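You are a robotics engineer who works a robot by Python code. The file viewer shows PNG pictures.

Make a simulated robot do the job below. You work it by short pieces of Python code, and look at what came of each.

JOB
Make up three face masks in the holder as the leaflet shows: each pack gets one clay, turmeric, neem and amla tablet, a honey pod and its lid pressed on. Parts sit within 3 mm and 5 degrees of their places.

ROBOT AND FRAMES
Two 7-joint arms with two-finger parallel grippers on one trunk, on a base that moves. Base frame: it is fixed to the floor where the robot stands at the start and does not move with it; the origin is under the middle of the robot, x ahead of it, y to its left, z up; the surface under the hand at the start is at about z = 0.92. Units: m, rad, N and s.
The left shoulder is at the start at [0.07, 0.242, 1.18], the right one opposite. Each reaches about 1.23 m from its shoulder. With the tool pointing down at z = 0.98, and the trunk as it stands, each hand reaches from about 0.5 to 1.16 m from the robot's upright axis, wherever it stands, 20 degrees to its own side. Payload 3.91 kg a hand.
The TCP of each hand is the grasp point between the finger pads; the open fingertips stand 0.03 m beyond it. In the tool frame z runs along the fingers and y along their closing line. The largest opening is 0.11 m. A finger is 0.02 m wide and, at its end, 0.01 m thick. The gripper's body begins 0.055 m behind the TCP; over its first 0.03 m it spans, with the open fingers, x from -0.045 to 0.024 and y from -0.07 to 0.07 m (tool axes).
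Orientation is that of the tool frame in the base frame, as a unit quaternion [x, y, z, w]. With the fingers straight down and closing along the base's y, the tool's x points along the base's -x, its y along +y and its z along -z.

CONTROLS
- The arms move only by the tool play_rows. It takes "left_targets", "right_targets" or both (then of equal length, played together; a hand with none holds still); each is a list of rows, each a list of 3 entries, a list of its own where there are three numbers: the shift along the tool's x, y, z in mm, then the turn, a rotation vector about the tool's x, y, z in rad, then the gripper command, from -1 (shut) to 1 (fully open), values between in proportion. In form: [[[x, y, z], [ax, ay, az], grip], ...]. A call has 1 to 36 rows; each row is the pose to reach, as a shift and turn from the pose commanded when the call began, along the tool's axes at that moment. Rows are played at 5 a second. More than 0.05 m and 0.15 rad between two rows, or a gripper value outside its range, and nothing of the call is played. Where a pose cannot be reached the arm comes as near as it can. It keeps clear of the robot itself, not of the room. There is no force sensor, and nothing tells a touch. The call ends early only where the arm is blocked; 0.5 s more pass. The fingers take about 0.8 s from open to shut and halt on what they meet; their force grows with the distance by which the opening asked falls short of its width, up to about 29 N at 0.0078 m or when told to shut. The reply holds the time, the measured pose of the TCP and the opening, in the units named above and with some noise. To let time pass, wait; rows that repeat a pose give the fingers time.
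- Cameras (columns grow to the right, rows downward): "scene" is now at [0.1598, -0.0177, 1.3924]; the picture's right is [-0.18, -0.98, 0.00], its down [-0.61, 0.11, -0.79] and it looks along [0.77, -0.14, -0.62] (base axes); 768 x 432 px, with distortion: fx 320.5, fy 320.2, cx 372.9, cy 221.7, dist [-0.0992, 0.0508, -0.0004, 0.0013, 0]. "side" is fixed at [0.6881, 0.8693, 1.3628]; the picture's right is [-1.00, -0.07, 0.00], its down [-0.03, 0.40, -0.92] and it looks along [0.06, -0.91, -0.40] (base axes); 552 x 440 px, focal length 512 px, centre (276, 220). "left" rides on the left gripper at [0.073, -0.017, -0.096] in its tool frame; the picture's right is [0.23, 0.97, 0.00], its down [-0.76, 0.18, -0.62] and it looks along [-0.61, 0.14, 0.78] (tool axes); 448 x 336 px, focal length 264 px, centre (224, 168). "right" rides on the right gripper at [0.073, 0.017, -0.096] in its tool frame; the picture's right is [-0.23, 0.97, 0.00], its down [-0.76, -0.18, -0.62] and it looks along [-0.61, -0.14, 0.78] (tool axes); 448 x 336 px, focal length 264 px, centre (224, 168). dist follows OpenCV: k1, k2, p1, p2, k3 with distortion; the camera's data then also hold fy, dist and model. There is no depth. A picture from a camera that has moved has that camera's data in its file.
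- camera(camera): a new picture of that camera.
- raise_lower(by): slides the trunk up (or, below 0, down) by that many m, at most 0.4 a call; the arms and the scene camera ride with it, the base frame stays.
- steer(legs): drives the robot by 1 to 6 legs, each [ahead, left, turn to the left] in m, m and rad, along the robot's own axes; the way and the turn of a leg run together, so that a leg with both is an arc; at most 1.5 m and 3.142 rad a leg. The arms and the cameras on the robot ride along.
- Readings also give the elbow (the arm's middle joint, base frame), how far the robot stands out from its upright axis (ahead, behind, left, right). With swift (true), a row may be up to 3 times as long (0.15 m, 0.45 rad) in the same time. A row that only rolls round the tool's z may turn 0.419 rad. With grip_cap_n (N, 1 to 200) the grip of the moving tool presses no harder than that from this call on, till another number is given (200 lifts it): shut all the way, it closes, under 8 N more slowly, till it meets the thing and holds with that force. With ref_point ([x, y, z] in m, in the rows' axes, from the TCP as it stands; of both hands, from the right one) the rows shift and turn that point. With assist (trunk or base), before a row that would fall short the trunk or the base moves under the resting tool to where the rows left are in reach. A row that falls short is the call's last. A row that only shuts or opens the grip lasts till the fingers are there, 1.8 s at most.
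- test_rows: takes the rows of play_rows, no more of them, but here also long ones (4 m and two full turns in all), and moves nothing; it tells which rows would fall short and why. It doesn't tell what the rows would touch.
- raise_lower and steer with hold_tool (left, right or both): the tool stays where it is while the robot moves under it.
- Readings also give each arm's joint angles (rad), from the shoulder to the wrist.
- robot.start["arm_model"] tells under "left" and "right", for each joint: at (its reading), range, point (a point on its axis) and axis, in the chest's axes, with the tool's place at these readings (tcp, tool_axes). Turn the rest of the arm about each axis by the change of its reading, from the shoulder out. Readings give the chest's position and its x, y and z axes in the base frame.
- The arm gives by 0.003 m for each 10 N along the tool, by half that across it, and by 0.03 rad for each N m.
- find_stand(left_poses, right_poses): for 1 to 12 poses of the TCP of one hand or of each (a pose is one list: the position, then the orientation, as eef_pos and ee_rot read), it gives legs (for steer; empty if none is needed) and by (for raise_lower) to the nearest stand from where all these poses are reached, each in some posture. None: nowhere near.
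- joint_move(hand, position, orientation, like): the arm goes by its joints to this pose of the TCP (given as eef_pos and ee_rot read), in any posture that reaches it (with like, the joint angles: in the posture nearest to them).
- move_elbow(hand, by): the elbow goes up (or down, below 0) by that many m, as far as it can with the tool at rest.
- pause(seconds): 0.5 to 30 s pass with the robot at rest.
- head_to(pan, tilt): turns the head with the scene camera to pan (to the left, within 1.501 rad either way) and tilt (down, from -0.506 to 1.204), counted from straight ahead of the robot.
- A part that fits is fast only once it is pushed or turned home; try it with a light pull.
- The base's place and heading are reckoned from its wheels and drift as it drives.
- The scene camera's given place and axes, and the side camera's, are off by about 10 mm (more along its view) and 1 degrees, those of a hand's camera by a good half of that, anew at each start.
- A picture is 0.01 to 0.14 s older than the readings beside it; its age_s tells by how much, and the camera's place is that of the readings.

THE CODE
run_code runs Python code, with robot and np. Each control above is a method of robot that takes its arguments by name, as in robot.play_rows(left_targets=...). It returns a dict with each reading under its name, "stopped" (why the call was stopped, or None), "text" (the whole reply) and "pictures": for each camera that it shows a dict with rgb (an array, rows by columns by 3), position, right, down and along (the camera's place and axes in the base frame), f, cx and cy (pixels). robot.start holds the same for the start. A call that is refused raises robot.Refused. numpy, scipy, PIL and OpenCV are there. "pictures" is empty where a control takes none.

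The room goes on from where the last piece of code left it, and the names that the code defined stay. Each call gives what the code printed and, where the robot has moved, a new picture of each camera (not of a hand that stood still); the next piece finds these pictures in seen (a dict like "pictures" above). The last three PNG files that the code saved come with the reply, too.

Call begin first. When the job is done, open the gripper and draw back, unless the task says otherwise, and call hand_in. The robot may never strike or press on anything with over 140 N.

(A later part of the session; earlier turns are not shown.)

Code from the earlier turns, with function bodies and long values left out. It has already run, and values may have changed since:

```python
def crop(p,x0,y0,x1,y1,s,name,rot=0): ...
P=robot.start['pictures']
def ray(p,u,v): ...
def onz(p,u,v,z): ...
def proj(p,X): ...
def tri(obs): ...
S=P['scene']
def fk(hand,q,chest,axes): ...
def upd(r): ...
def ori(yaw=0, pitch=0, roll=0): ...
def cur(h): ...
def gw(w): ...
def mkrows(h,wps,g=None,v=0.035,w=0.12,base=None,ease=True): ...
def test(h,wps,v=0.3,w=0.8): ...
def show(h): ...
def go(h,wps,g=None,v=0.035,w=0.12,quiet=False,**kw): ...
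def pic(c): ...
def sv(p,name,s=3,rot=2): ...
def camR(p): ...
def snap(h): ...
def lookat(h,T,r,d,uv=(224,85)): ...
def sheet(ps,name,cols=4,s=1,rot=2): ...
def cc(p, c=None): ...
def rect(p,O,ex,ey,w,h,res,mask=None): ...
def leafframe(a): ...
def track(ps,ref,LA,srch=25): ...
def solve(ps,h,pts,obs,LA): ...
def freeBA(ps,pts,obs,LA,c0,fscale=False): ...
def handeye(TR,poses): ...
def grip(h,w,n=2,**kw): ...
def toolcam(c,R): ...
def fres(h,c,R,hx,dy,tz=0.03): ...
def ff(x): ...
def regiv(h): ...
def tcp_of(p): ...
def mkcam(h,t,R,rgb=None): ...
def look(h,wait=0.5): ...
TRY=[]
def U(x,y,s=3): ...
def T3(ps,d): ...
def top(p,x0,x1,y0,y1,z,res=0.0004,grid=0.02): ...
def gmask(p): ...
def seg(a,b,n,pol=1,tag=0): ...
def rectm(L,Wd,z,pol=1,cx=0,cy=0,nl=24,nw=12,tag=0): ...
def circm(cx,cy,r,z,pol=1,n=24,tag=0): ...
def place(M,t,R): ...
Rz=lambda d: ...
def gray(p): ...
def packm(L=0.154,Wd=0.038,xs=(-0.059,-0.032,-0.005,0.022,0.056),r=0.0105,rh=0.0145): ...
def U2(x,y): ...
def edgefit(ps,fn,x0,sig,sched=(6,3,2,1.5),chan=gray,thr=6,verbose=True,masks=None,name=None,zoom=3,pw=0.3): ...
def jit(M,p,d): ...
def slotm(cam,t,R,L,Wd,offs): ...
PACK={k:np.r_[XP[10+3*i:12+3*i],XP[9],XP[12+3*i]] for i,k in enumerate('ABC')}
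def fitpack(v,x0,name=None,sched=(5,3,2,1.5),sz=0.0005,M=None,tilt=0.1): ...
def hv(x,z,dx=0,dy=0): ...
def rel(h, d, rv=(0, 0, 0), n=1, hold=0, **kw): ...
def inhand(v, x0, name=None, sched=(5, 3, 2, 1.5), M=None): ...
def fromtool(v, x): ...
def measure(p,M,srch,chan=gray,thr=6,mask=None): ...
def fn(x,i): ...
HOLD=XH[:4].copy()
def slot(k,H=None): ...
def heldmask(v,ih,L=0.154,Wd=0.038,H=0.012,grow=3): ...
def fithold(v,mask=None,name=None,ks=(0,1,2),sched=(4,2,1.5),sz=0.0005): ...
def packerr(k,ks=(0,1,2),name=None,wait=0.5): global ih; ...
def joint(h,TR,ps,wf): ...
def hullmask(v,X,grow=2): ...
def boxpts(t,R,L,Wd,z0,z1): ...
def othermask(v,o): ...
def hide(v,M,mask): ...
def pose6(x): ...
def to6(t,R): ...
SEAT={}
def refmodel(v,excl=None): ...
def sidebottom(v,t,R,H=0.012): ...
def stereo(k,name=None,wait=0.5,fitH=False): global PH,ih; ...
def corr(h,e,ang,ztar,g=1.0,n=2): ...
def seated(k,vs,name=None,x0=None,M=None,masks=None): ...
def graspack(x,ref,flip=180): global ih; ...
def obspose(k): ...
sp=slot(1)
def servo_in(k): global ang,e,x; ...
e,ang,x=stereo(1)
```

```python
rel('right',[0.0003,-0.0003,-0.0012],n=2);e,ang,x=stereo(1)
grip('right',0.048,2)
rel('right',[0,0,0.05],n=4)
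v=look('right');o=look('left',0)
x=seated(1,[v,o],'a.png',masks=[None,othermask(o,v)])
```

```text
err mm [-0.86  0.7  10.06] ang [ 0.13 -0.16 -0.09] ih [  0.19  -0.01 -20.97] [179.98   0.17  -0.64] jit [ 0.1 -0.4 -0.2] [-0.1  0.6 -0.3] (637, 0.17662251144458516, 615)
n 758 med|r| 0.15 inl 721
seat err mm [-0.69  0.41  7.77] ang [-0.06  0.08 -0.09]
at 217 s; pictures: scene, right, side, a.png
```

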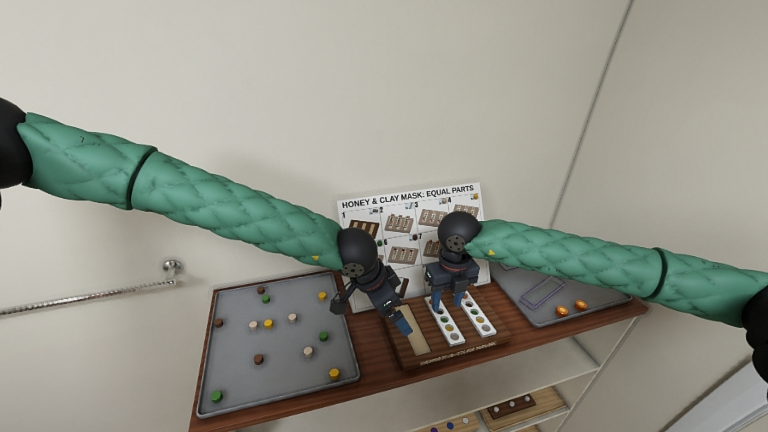

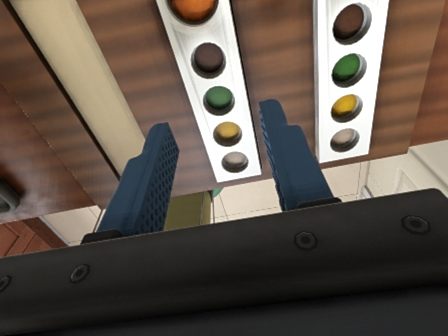

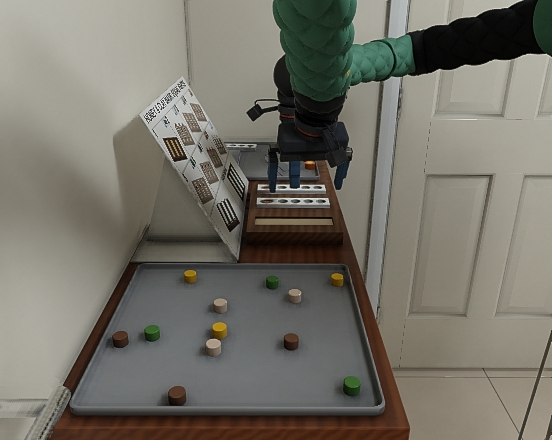

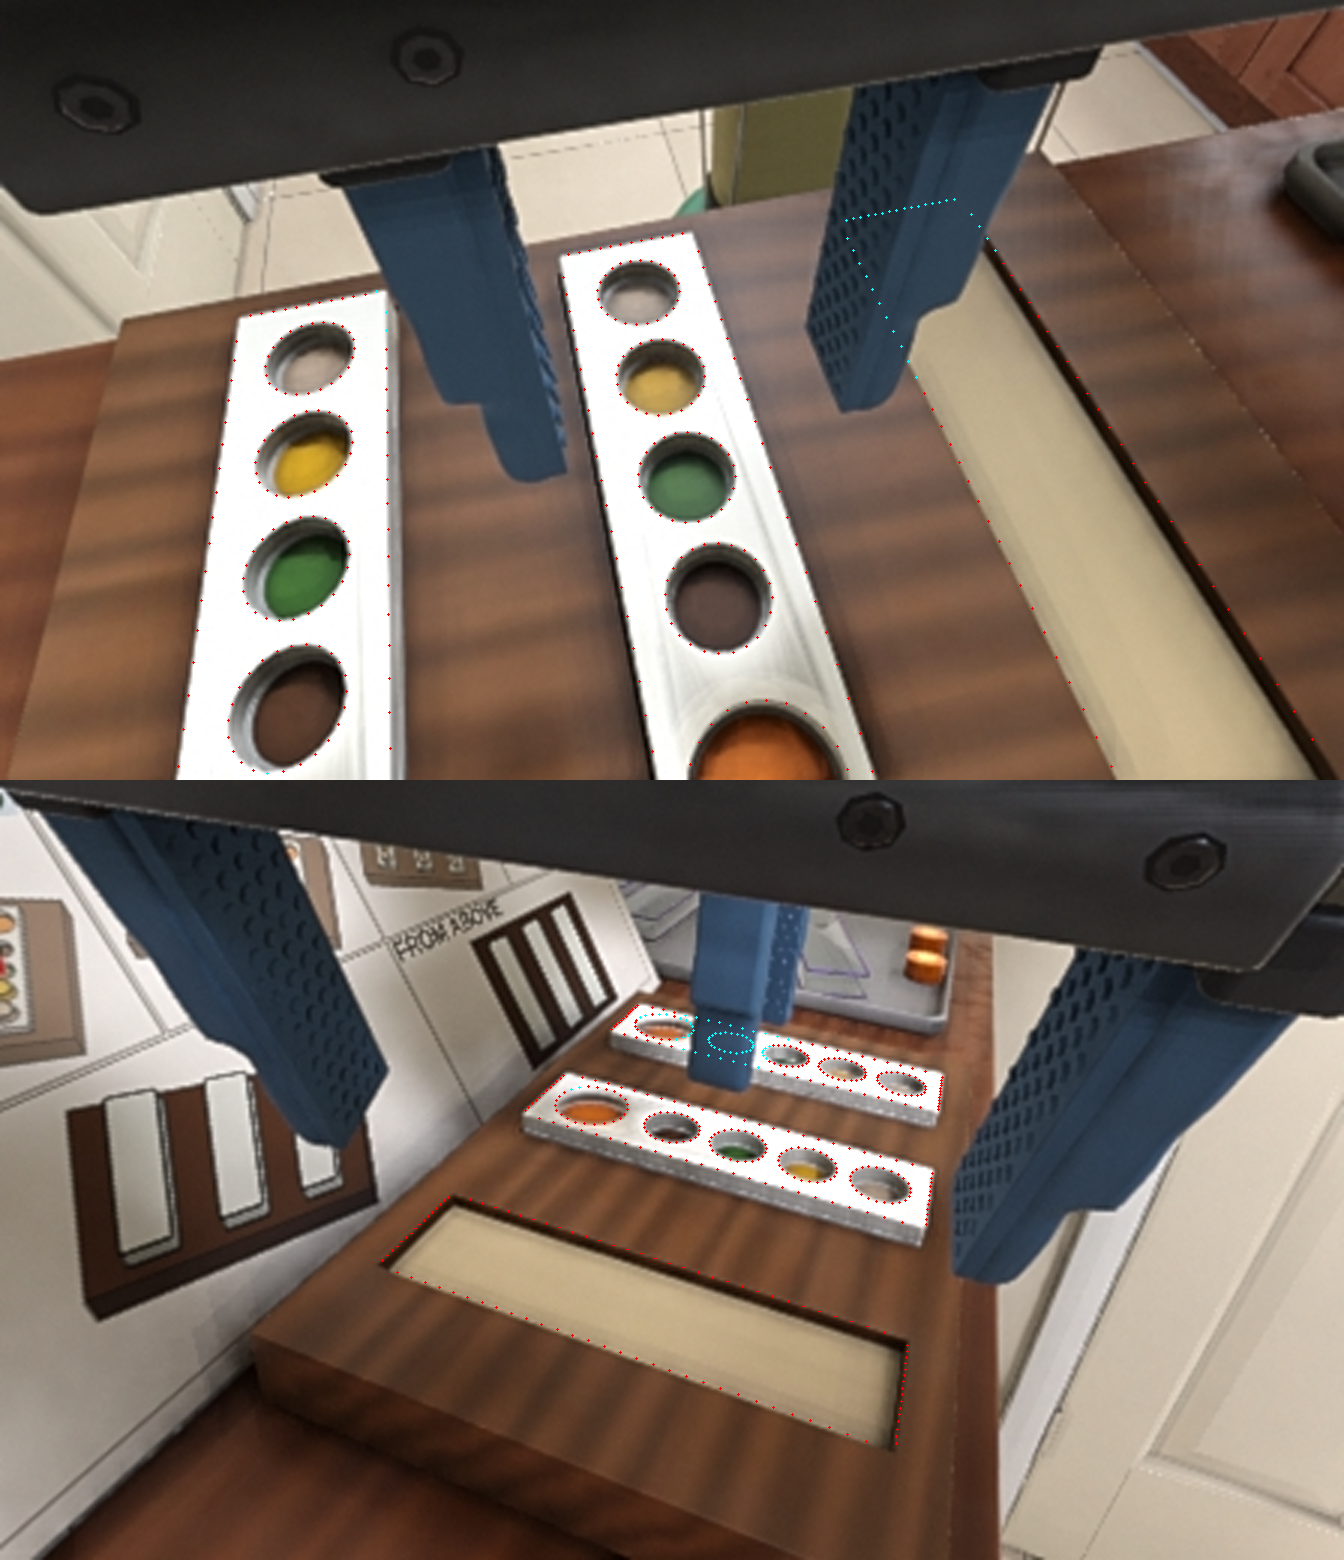

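```python
SEAT[1]=x.copy()
def tri2(obs):
    A=np.zeros((2,2));b=np.zeros(2)
    for p,u,v in obs:
        o,d=ray(p,u,v);d=d[:2]/np.linalg.norm(d[:2]);M=np.eye(2)-np.outer(d,d);A+=M;b+=M@o[:2]
    return np.linalg.solve(A,b)
print('room corner',tri2([(P['side'],187,80),(S,545,100),(TRY[1],*U(676,343))]))
print('table corner',onz(TRY[1],*U(668,362),0.92),'front right',onz(TRY[0],*U(1292,655),0.92))
go('left',[obspose(0)]);print(obspose(0)[0])
c=PACK['C']
test('right',[([0.72,-0.45,1.08],ori(-179)),([c[0],c[1],1.04],ori(c[3]-180)),([c[0],c[1],0.958],ori(c[3]-180))])
go('right',[([0.72,-0.25,1.07],ori(-176)),([0.76,-0.50,1.07],ori(-179)),([0.89,-0.60,1.05],ori(-179))],g=gw(0.050))
robot.head_to(pan=-0.65,tilt=0.45);sv(pic('scene'),'a.png',2,0)
```

```text
room corner [ 1.0724 -0.747 ]
table corner [ 1.0491 -0.7162  0.92  ] front right [ 0.6449 -0.7475  0.92  ]
left [0.6776 0.0807 1.0634] yaw,roll,pitch [-78.02  -0.03  25.3 ] w 0.1101 elbow [0.6172, 0.6003, 1.4817] q [1.864, 0.435, -2.131, 2.107, -1.73, 0.641, -2.794]
[0.6761 0.0795 1.0641]
every row is in reach
right [ 0.8913 -0.5995  1.0507] yaw,roll,pitch [-178.97    0.35   -0.23] w 0.0508 elbow [0.3823, -0.562, 1.2749] q [1.189, 1.138, -1.183, 1.171, -1.738, 1.529, -0.012]
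at 223 s; pictures: scene, right, left, side, a.png
```

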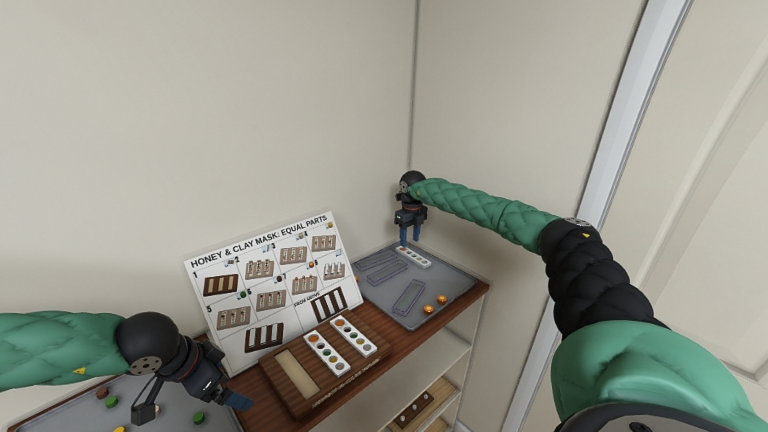

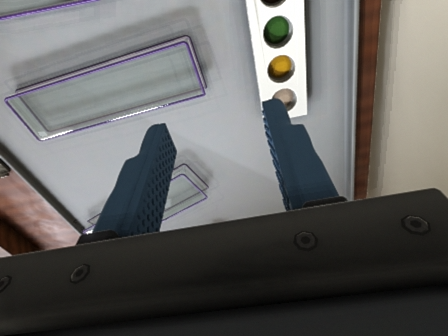

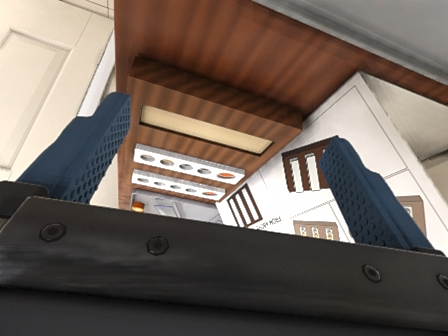

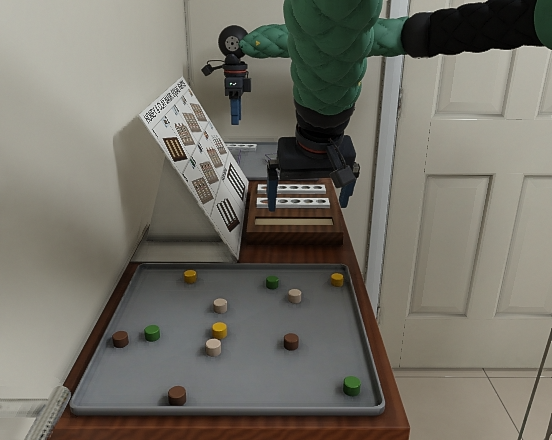

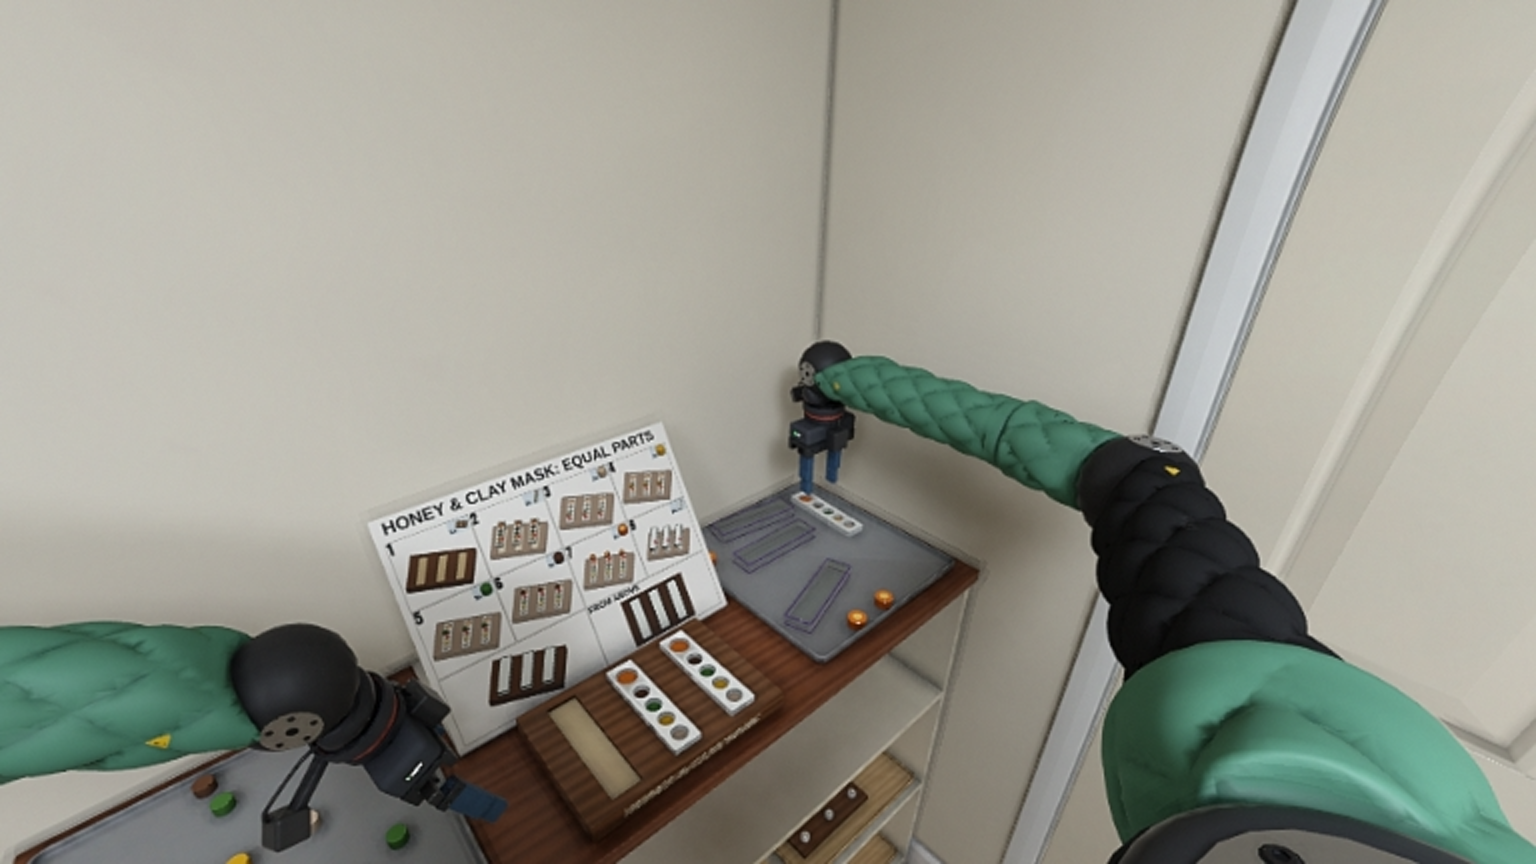

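```python
go('right',[([c[0],c[1],1.02],ori(c[3]-180))],v=0.015)
v=look('right');x=fitpack(v,c);print(x)
graspack(x,c)
```

```text
right [ 0.9185 -0.6505  1.0205] yaw,roll,pitch [-179.08   -0.23    0.11] w 0.0508 elbow [0.4189, -0.5354, 1.2572] q [1.203, 1.045, -1.187, 0.92, -1.752, 1.503, -0.168]
n 162 med|r| 0.11 inl 160
[ 0.9167 -0.6496  0.9359  0.8026  0.0022 -0.0119]
n 164 med|r| 0.14 inl 163
[ 0.9173 -0.6482  0.9361  0.7404  0.0021 -0.0109] rel [-0.0006  0.0012  0.0396]
n 141 med|r| 0.14 inl 138
[ 0.9167 -0.6504  0.9368  0.7186  0.0002 -0.0058] rel [ 0.002  -0.0006  0.0238]
n 140 med|r| 0.15 inl 139
[ 0.9168 -0.6491  0.9363  0.5818  0.0004 -0.0112] rel [-0.0002 -0.0001  0.0231]
w 0.0373
right [ 0.914  -0.6493  1.0203] yaw,roll,pitch [-179.62   -0.24    0.34] w 0.0373 elbow [0.416, -0.5375, 1.2613] q [1.196, 1.054, -1.183, 0.935, -1.752, 1.504, -0.152]
n 122 med|r| 0.18 inl 118
[ -0.0005  -0.0002  -0.0231 180.2994  -0.096   -0.2756]
at 234 s; pictures: scene, right, side, a.png
```

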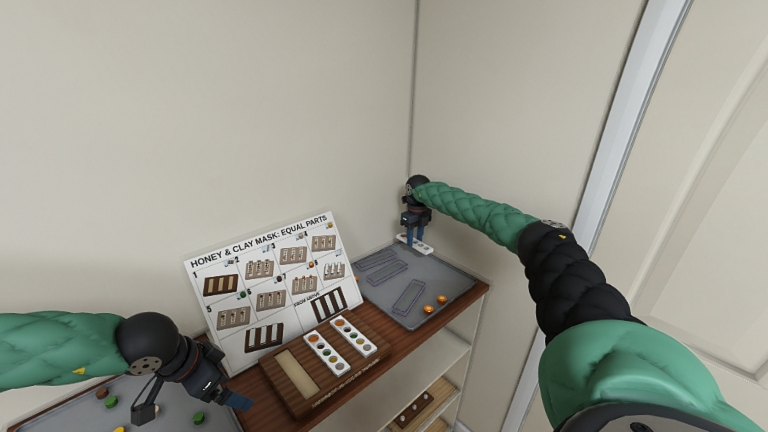

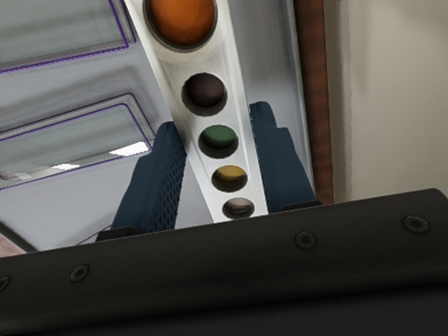

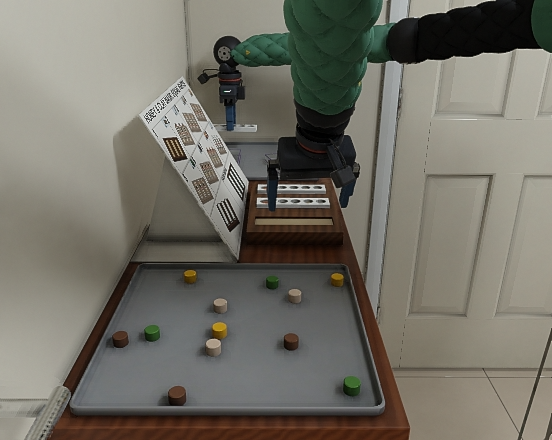

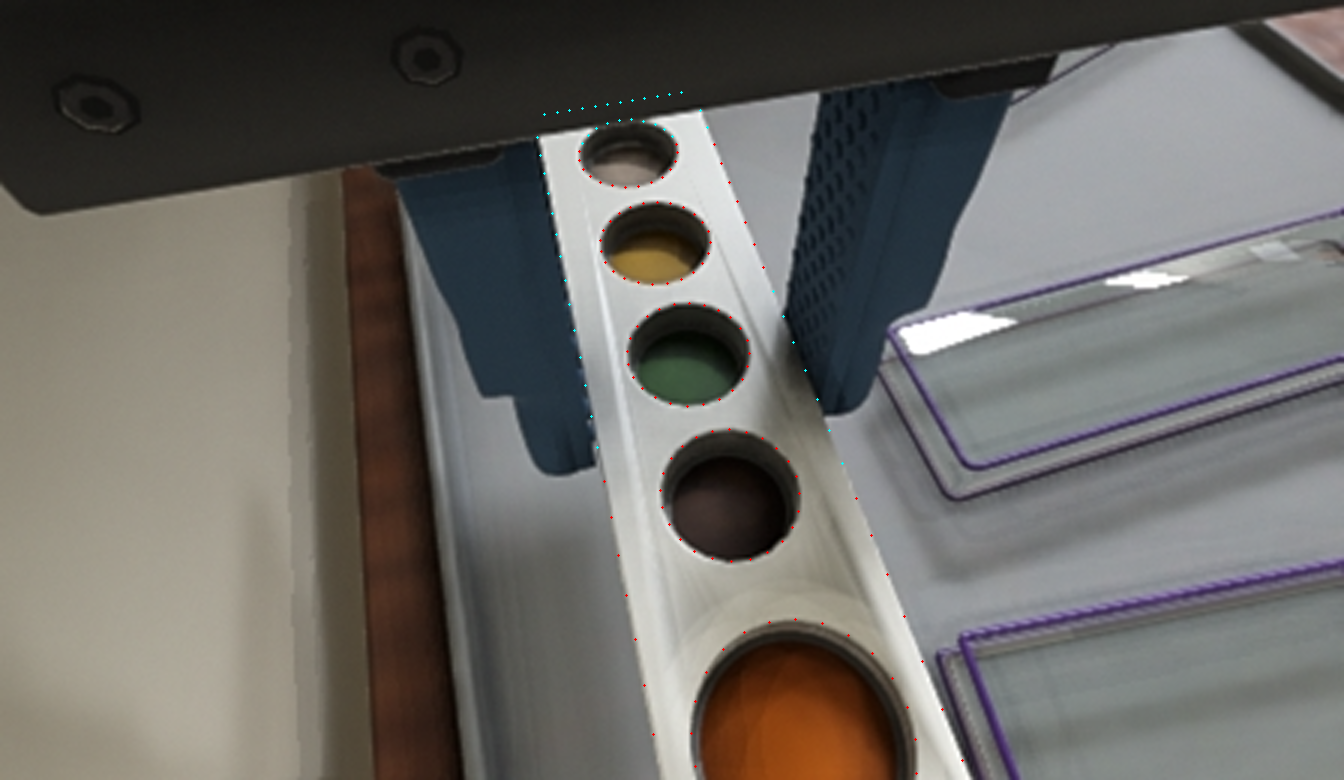

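```python
robot.head_to(pan=-0.3,tilt=0.65)
sp=slot(0)
go('right',[([0.80,-0.55,1.06],ori(-178)),([0.72,-0.42,1.06],ori(-176))],v=0.025,w=0.1)
go('right',[([sp[0],sp[1],1.05],ori(HOLD[3]-180))],v=0.025)
go('right',[([sp[0],sp[1],1.0],ori(HOLD[3]-180))],v=0.012)
e,ang,x=stereo(0)
print(servo_in(0));e,ang,x=stereo(0,'a.png',0)
```

```text
right [ 0.7206 -0.4193  1.0615] yaw,roll,pitch [-176.1     0.47   -0.21] w 0.0373 elbow [0.2508, -0.6107, 1.3009] q [1.033, 1.398, -1.157, 1.888, -1.707, 1.48, 0.415]
right [ 0.7018 -0.0701  1.049 ] yaw,roll,pitch [-175.87   -0.47    0.21] w 0.0373 elbow [0.447, -0.5026, 1.213] q [1.122, 0.956, -1.257, 2.135, -1.819, 1.648, 1.058]
right [ 0.7046 -0.0687  1.0007] yaw,roll,pitch [-175.87    0.     -0.  ] w 0.0373 elbow [0.4407, -0.4966, 1.1996] q [1.072, 0.942, -1.3, 2.101, -1.899, 1.592, 1.045]
err mm [ 1.58 -0.74 29.48] ang [ 0.11 -0.2   0.25] ih [ -0.75  -0.07 -22.72] [180.2   -0.37  -0.53] jit [ 0.1  0.7 -0.8] [-0.2  0.2 -0.5] (676, 0.2124305384593026, 632)
err mm [ 0.7   0.8  19.22] ang [-0.32 -0.26  0.26] ih [ -0.78  -0.06 -22.63] [180.19  -0.35  -0.58] jit [ 0.1  0.5 -1.1] [-0.2  0.1 -0.5] (663, 0.1724966952038427, 634)
err mm [ 0.31  0.63 13.22] ang [-0.15 -0.27  0.24] ih [ -0.78  -0.07 -22.63] [180.19  -0.31  -0.6 ] jit [ 0.3  0.2 -0.8] [-0.2  0.1 -0.5] (642, 0.16187418885023566, 622)
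err mm [-0.    0.36 13.71] ang [-0.21 -0.23 -0.23] ih [ -0.76  -0.08 -22.68] [180.21  -0.33  -0.56] jit [-0.   0.  -0.8] [-0.2  0.1 -0.5] (658, 0.17120912816329786, 636)
err mm [-0.01  0.33 13.75] ang [-0.21 -0.27 -0.24] ih [ -0.76  -0.08 -22.68] [180.21  -0.34  -0.55] jit [-0.   0.  -0.8] [-0.2  0.1 -0.5] (659, 0.20061739302646164, 604)
err mm [ 0.1  -0.42 13.03] ang [-0.07 -0.19  0.25] ih [ -0.77  -0.07 -22.64] [180.2   -0.29  -0.58] jit [-0.1  0.7 -1.1] [-0.2  0.1 -0.5] (635, 0.16618748993823412, 612)
err mm [ 0.12 -0.38 13.05] ang [-0.07 -0.18  0.25] ih [ -0.76  -0.08 -22.67] [180.2   -0.29  -0.57] jit [-0.1  0.7 -1.1] [-0.2  0.1 -0.5] (637, 0.17754733507863835, 600)
err mm [-0.28  0.3  13.39] ang [-0.08 -0.1  -0.26] ih [ -0.76  -0.08 -22.68] [180.21  -0.36  -0.56] jit [ 0.2  0.2 -0.3] [-0.3  0.1 -0.5] (655, 0.17262842742156803, 631)
err mm [-0.28  0.31 13.36] ang [-0.07 -0.09 -0.26] ih [ -0.76  -0.08 -22.68] [180.21  -0.37  -0.56] jit [ 0.2  0.2 -0.4] [-0.2  0.1 -0.5] (655, 0.15436537224308478, 635)
err mm [ 0.9 -0.1 12.6] ang [-0.01 -0.12  0.27] ih [ -0.76  -0.08 -22.68] [180.2   -0.27  -0.54] jit [ 0.1  0.4 -1.5] [-0.2  0.1 -0.5] (640, 0.2049554234272961, 589)
err mm [-0.3  -0.68 11.98] ang [-0.03 -0.08  0.22] ih [ -0.77  -0.08 -22.66] [180.19  -0.27  -0.57] jit [-0.2 -0.5 -0.7] [-0.2  0.1 -0.5] (640, 0.18910105920631415, 601)
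err mm [-0.83 -0.11 13.29] ang [ 0.09 -0.06 -0.22] ih [ -0.77  -0.08 -22.66] [180.2   -0.33  -0.57] jit [-0.1 -0.1 -0.8] [-0.2  0.1 -0.5] (634, 0.1835763027678029, 602)
err mm [-0.26  0.34 12.74] ang [ 0.1  -0.04 -0.22] ih [ -0.75  -0.08 -22.69] [180.2   -0.32  -0.54] jit [ 0.4  1.  -1.2] [-0.2  0.1 -0.5] (639, 0.16060510911298098, 617)
False
err mm [-0.34  0.28 12.75] ang [ 0.1  -0.03 -0.21] ih [ -0.75  -0.09 -22.7 ] [180.2   -0.34  -0.54] jit [ 0.1  0.6 -1. ] [-0.3  0.  -0.5] (637, 0.1852221596712699, 595)
at 256 s; pictures: scene, right, side, a.png
```

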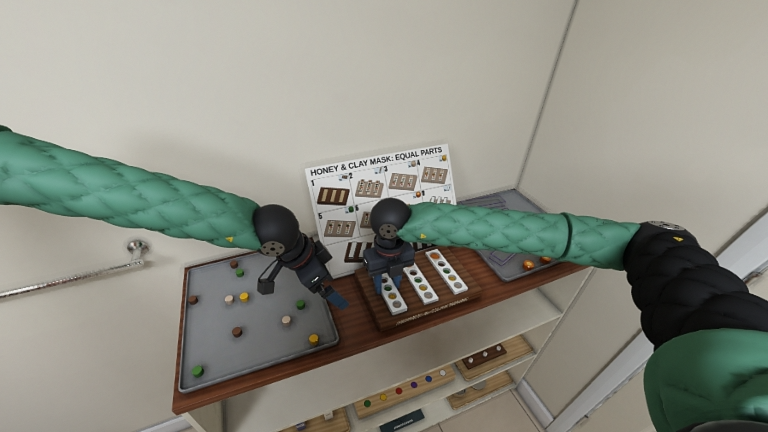

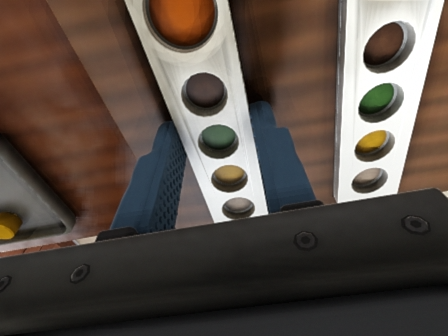

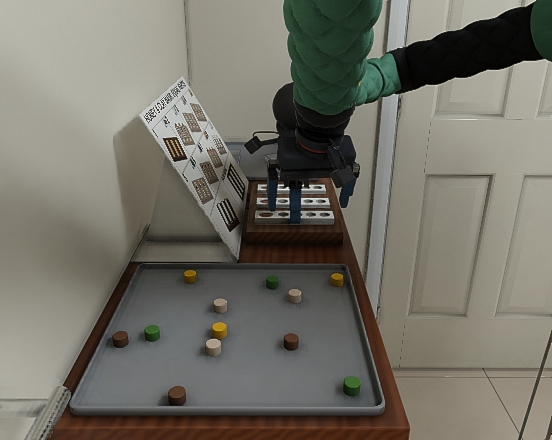

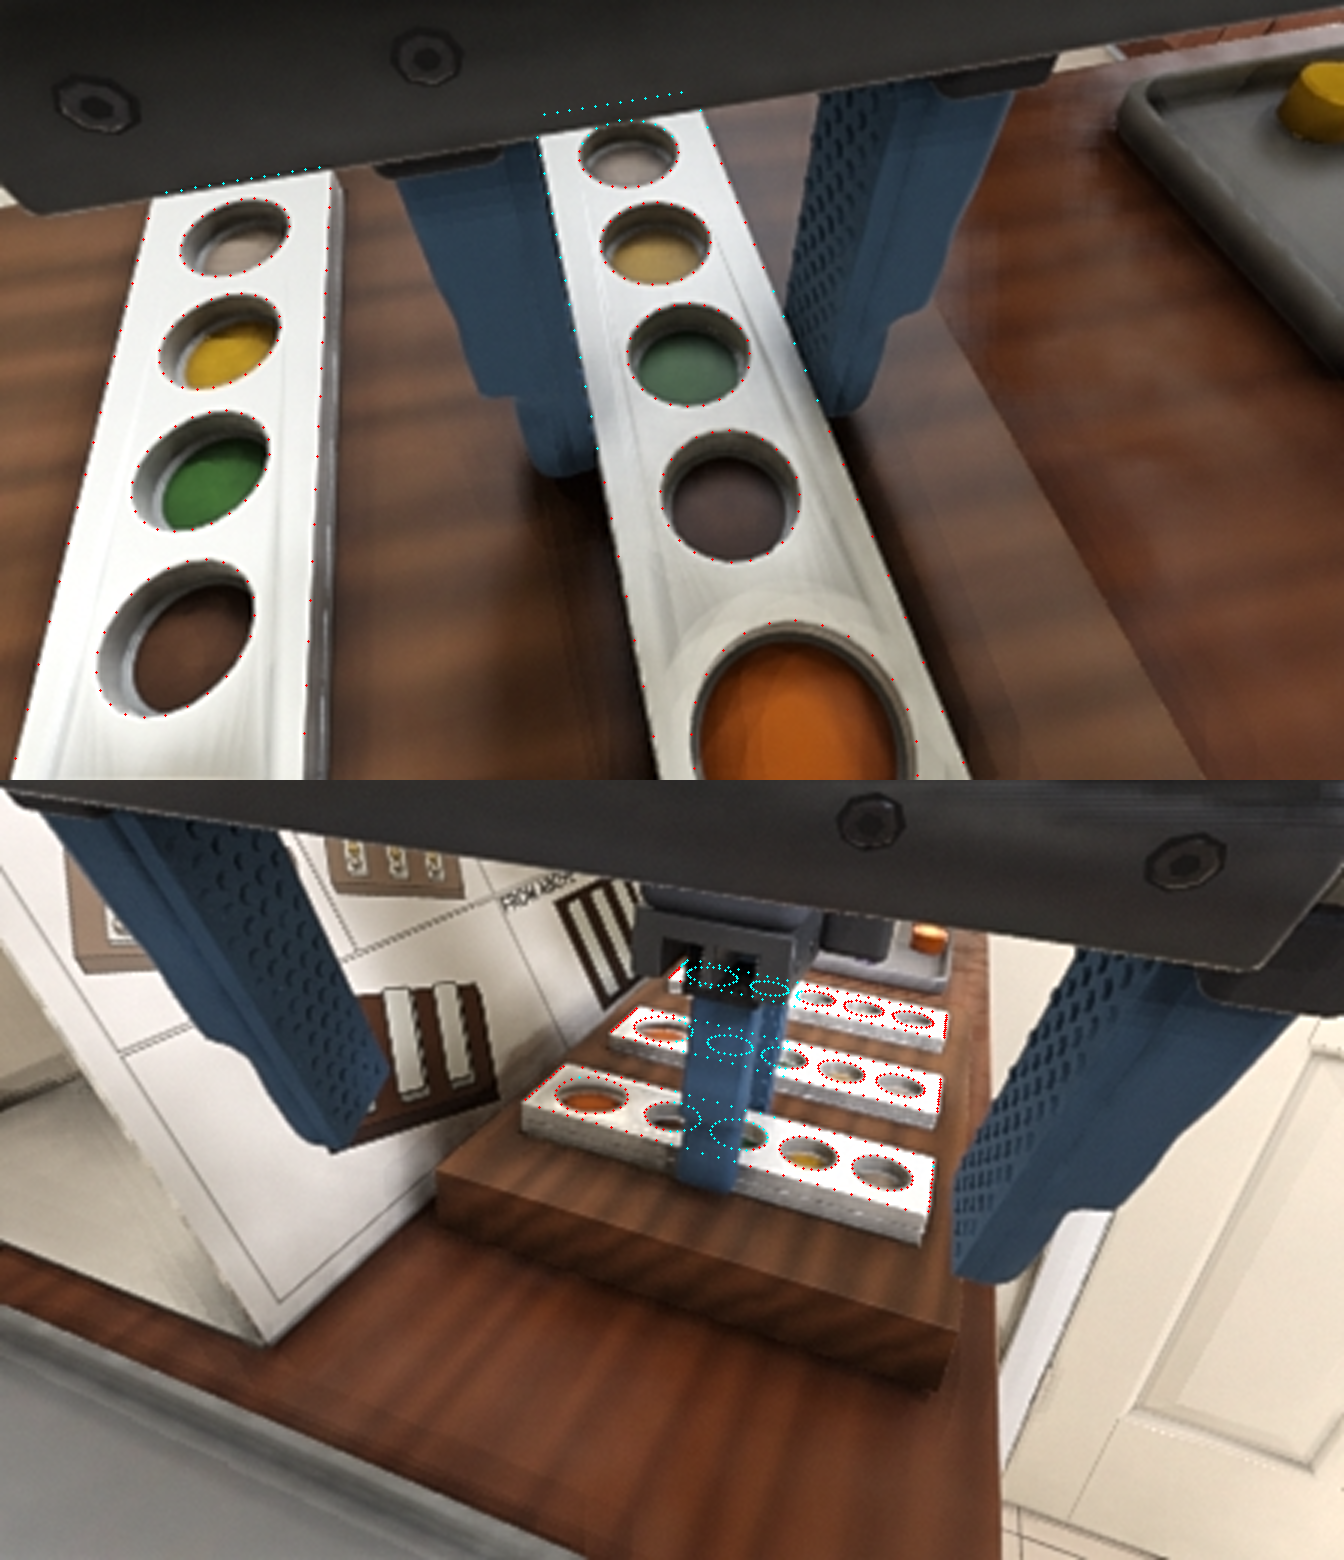

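```python
rel('right',[0,0,-0.003],n=2);e,ang,x=stereo(0)
```

```text
err mm [-0.24  0.6  10.54] ang [ 0.06 -0.08 -0.21] ih [ -0.77  -0.07 -22.65] [180.19  -0.33  -0.57] jit [-0.4  0.3 -1. ] [-0.1  0.1 -0.5] (631, 0.17949045838173852, 606)
at 257 s; pictures: scene, side
```

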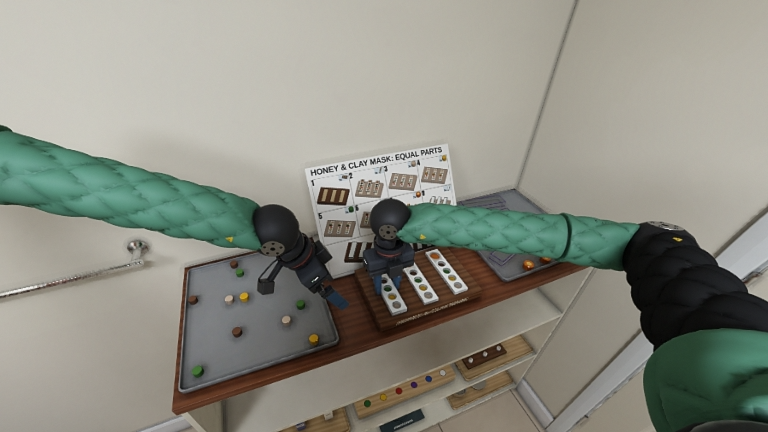

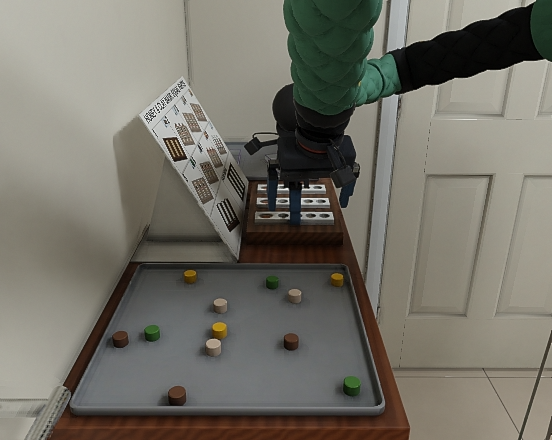

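```python
rel('right',[0,-0.0003,-0.002],n=2);e,ang,x=stereo(0)
grip('right',0.048,2)
rel('right',[0,0,0.05],n=4)
v=look('right');o=look('left',0)
x=seated(0,[v,o],'a.png',masks=[None,othermask(o,v)]);SEAT[0]=x.copy()
```

```text
err mm [-0.62  0.99  8.8 ] ang [ 0.04 -0.02 -0.16] ih [ -0.77  -0.07 -22.66] [180.19  -0.33  -0.57] jit [-0.   0.4 -0.9] [-0.2  0.1 -0.5] (626, 0.16336794706333266, 598)
n 743 med|r| 0.16 inl 716
seat err mm [-0.17  0.98  7.48] ang [ 0.06 -0.02 -0.15]
at 261 s; pictures: scene, right, side, a.png
```

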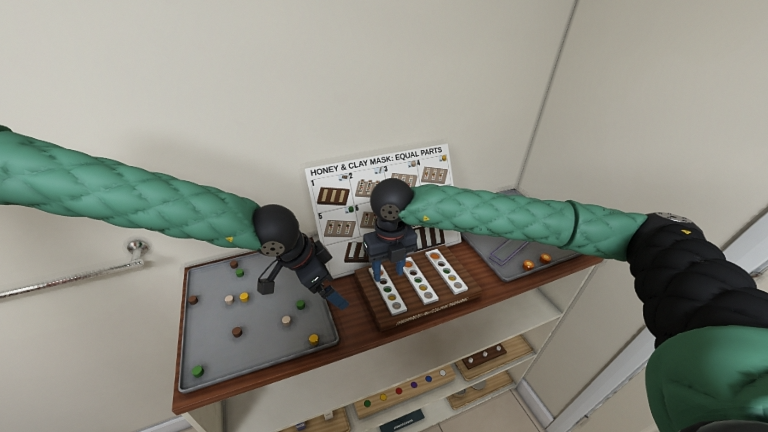

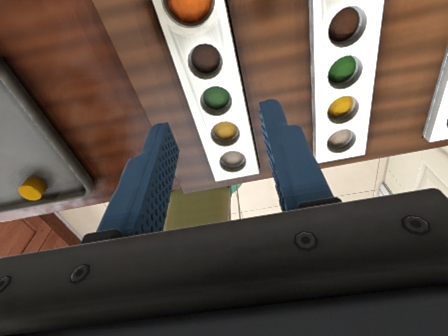

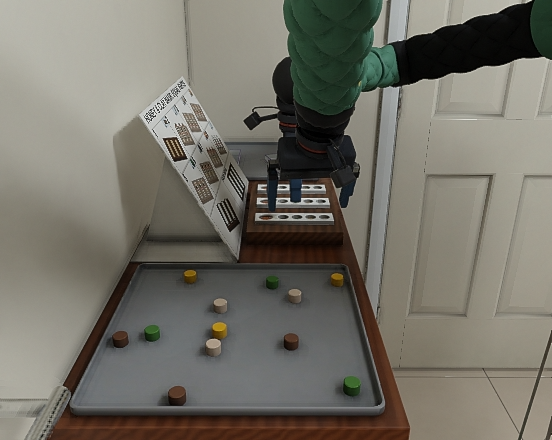

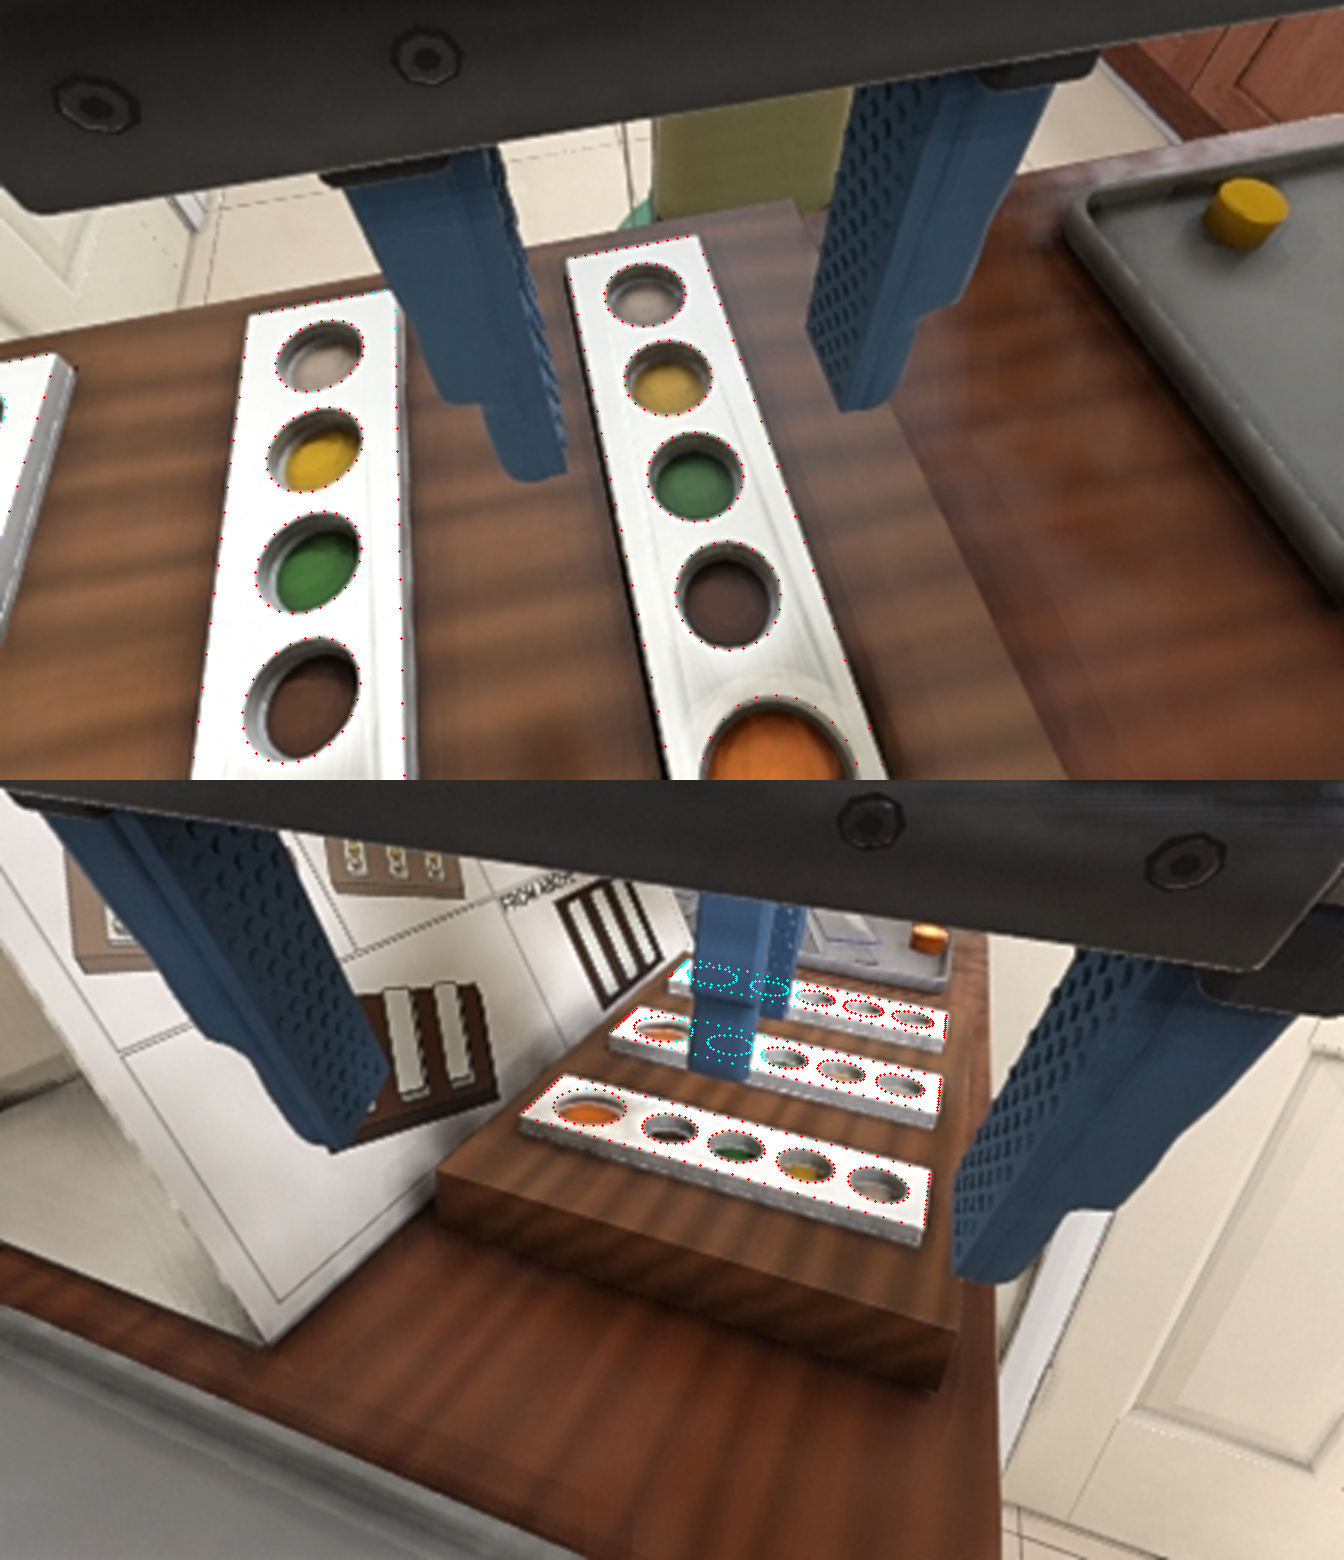

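```python
go('right',[([0.71,-0.12,1.08],None),([0.74,-0.48,1.12],None)])
LV=[look('left')]
go('left',[([0.68,-0.10,1.10],ori(-30,0))]);LV.append(look('left'))
go('left',[([0.67,-0.15,1.09],ori(4,-3))]);LV.append(look('left'))
go('left',[([0.70,-0.17,1.08],ori(60,0))]);LV.append(look('left'))
TV=[]
go('left',[([0.68,0.10,1.14],ori(20,-5)),([0.68,0.25,1.18],ori(4,-5))]);TV.append(look('left'))
go('left',[([0.80,0.26,1.12],ori(4,-5))]);TV.append(look('left'))
go('left',[([0.66,0.27,1.08],ori(4,10))]);TV.append(look('left'))
sheet(LV,'a.png',2,1.5);sheet(TV,'b.png',2,2)
```

```text
right [ 0.7403 -0.4744  1.1235] yaw,roll,pitch [-176.22   -0.24    0.34] w 0.0473 elbow [0.2507, -0.6132, 1.3161] q [1.138, 1.408, -1.14, 1.785, -1.637, 1.587, 0.298]
left [ 0.68   -0.0999  1.1002] yaw,roll,pitch [-29.91  -0.06  -0.22] w 0.1101 elbow [0.6479, 0.3584, 1.5192] q [1.911, -0.023, -2.018, 1.728, -1.274, 1.084, -2.065]
left [ 0.6704 -0.152   1.0891] yaw,roll,pitch [ 4.12  0.11 -3.09] w 0.1101 elbow [0.635, 0.3009, 1.5223] q [1.925, -0.134, -2.053, 1.63, -1.148, 1.045, -1.52]
left [ 0.6977 -0.1701  1.0799] yaw,roll,pitch [59.84 -0.11  0.2 ] w 0.1101 elbow [0.6299, 0.2735, 1.5273] q [1.936, -0.185, -2.093, 1.555, -1.152, 1.023, -0.571]
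left [0.6827 0.2553 1.18  ] yaw,roll,pitch [ 4.25 -0.04 -5.16] w 0.1101 elbow [0.539, 0.7017, 1.5504] q [2.065, 0.649, -2.108, 2.121, -1.251, 1.203, -1.782]
left [0.8001 0.2541 1.1218] yaw,roll,pitch [ 3.9   0.05 -4.81] w 0.1101 elbow [0.5803, 0.6639, 1.5069] q [1.936, 0.569, -2.117, 1.843, -1.269, 1.194, -1.962]
left [0.6592 0.2712 1.0793] yaw,roll,pitch [ 3.9  -0.11 10.09] w 0.1101 elbow [0.5486, 0.7144, 1.4974] q [1.96, 0.667, -2.194, 2.272, -1.773, 1.096, -1.473]
at 283 s; pictures: scene, right, left, side, a.png, b.png
```

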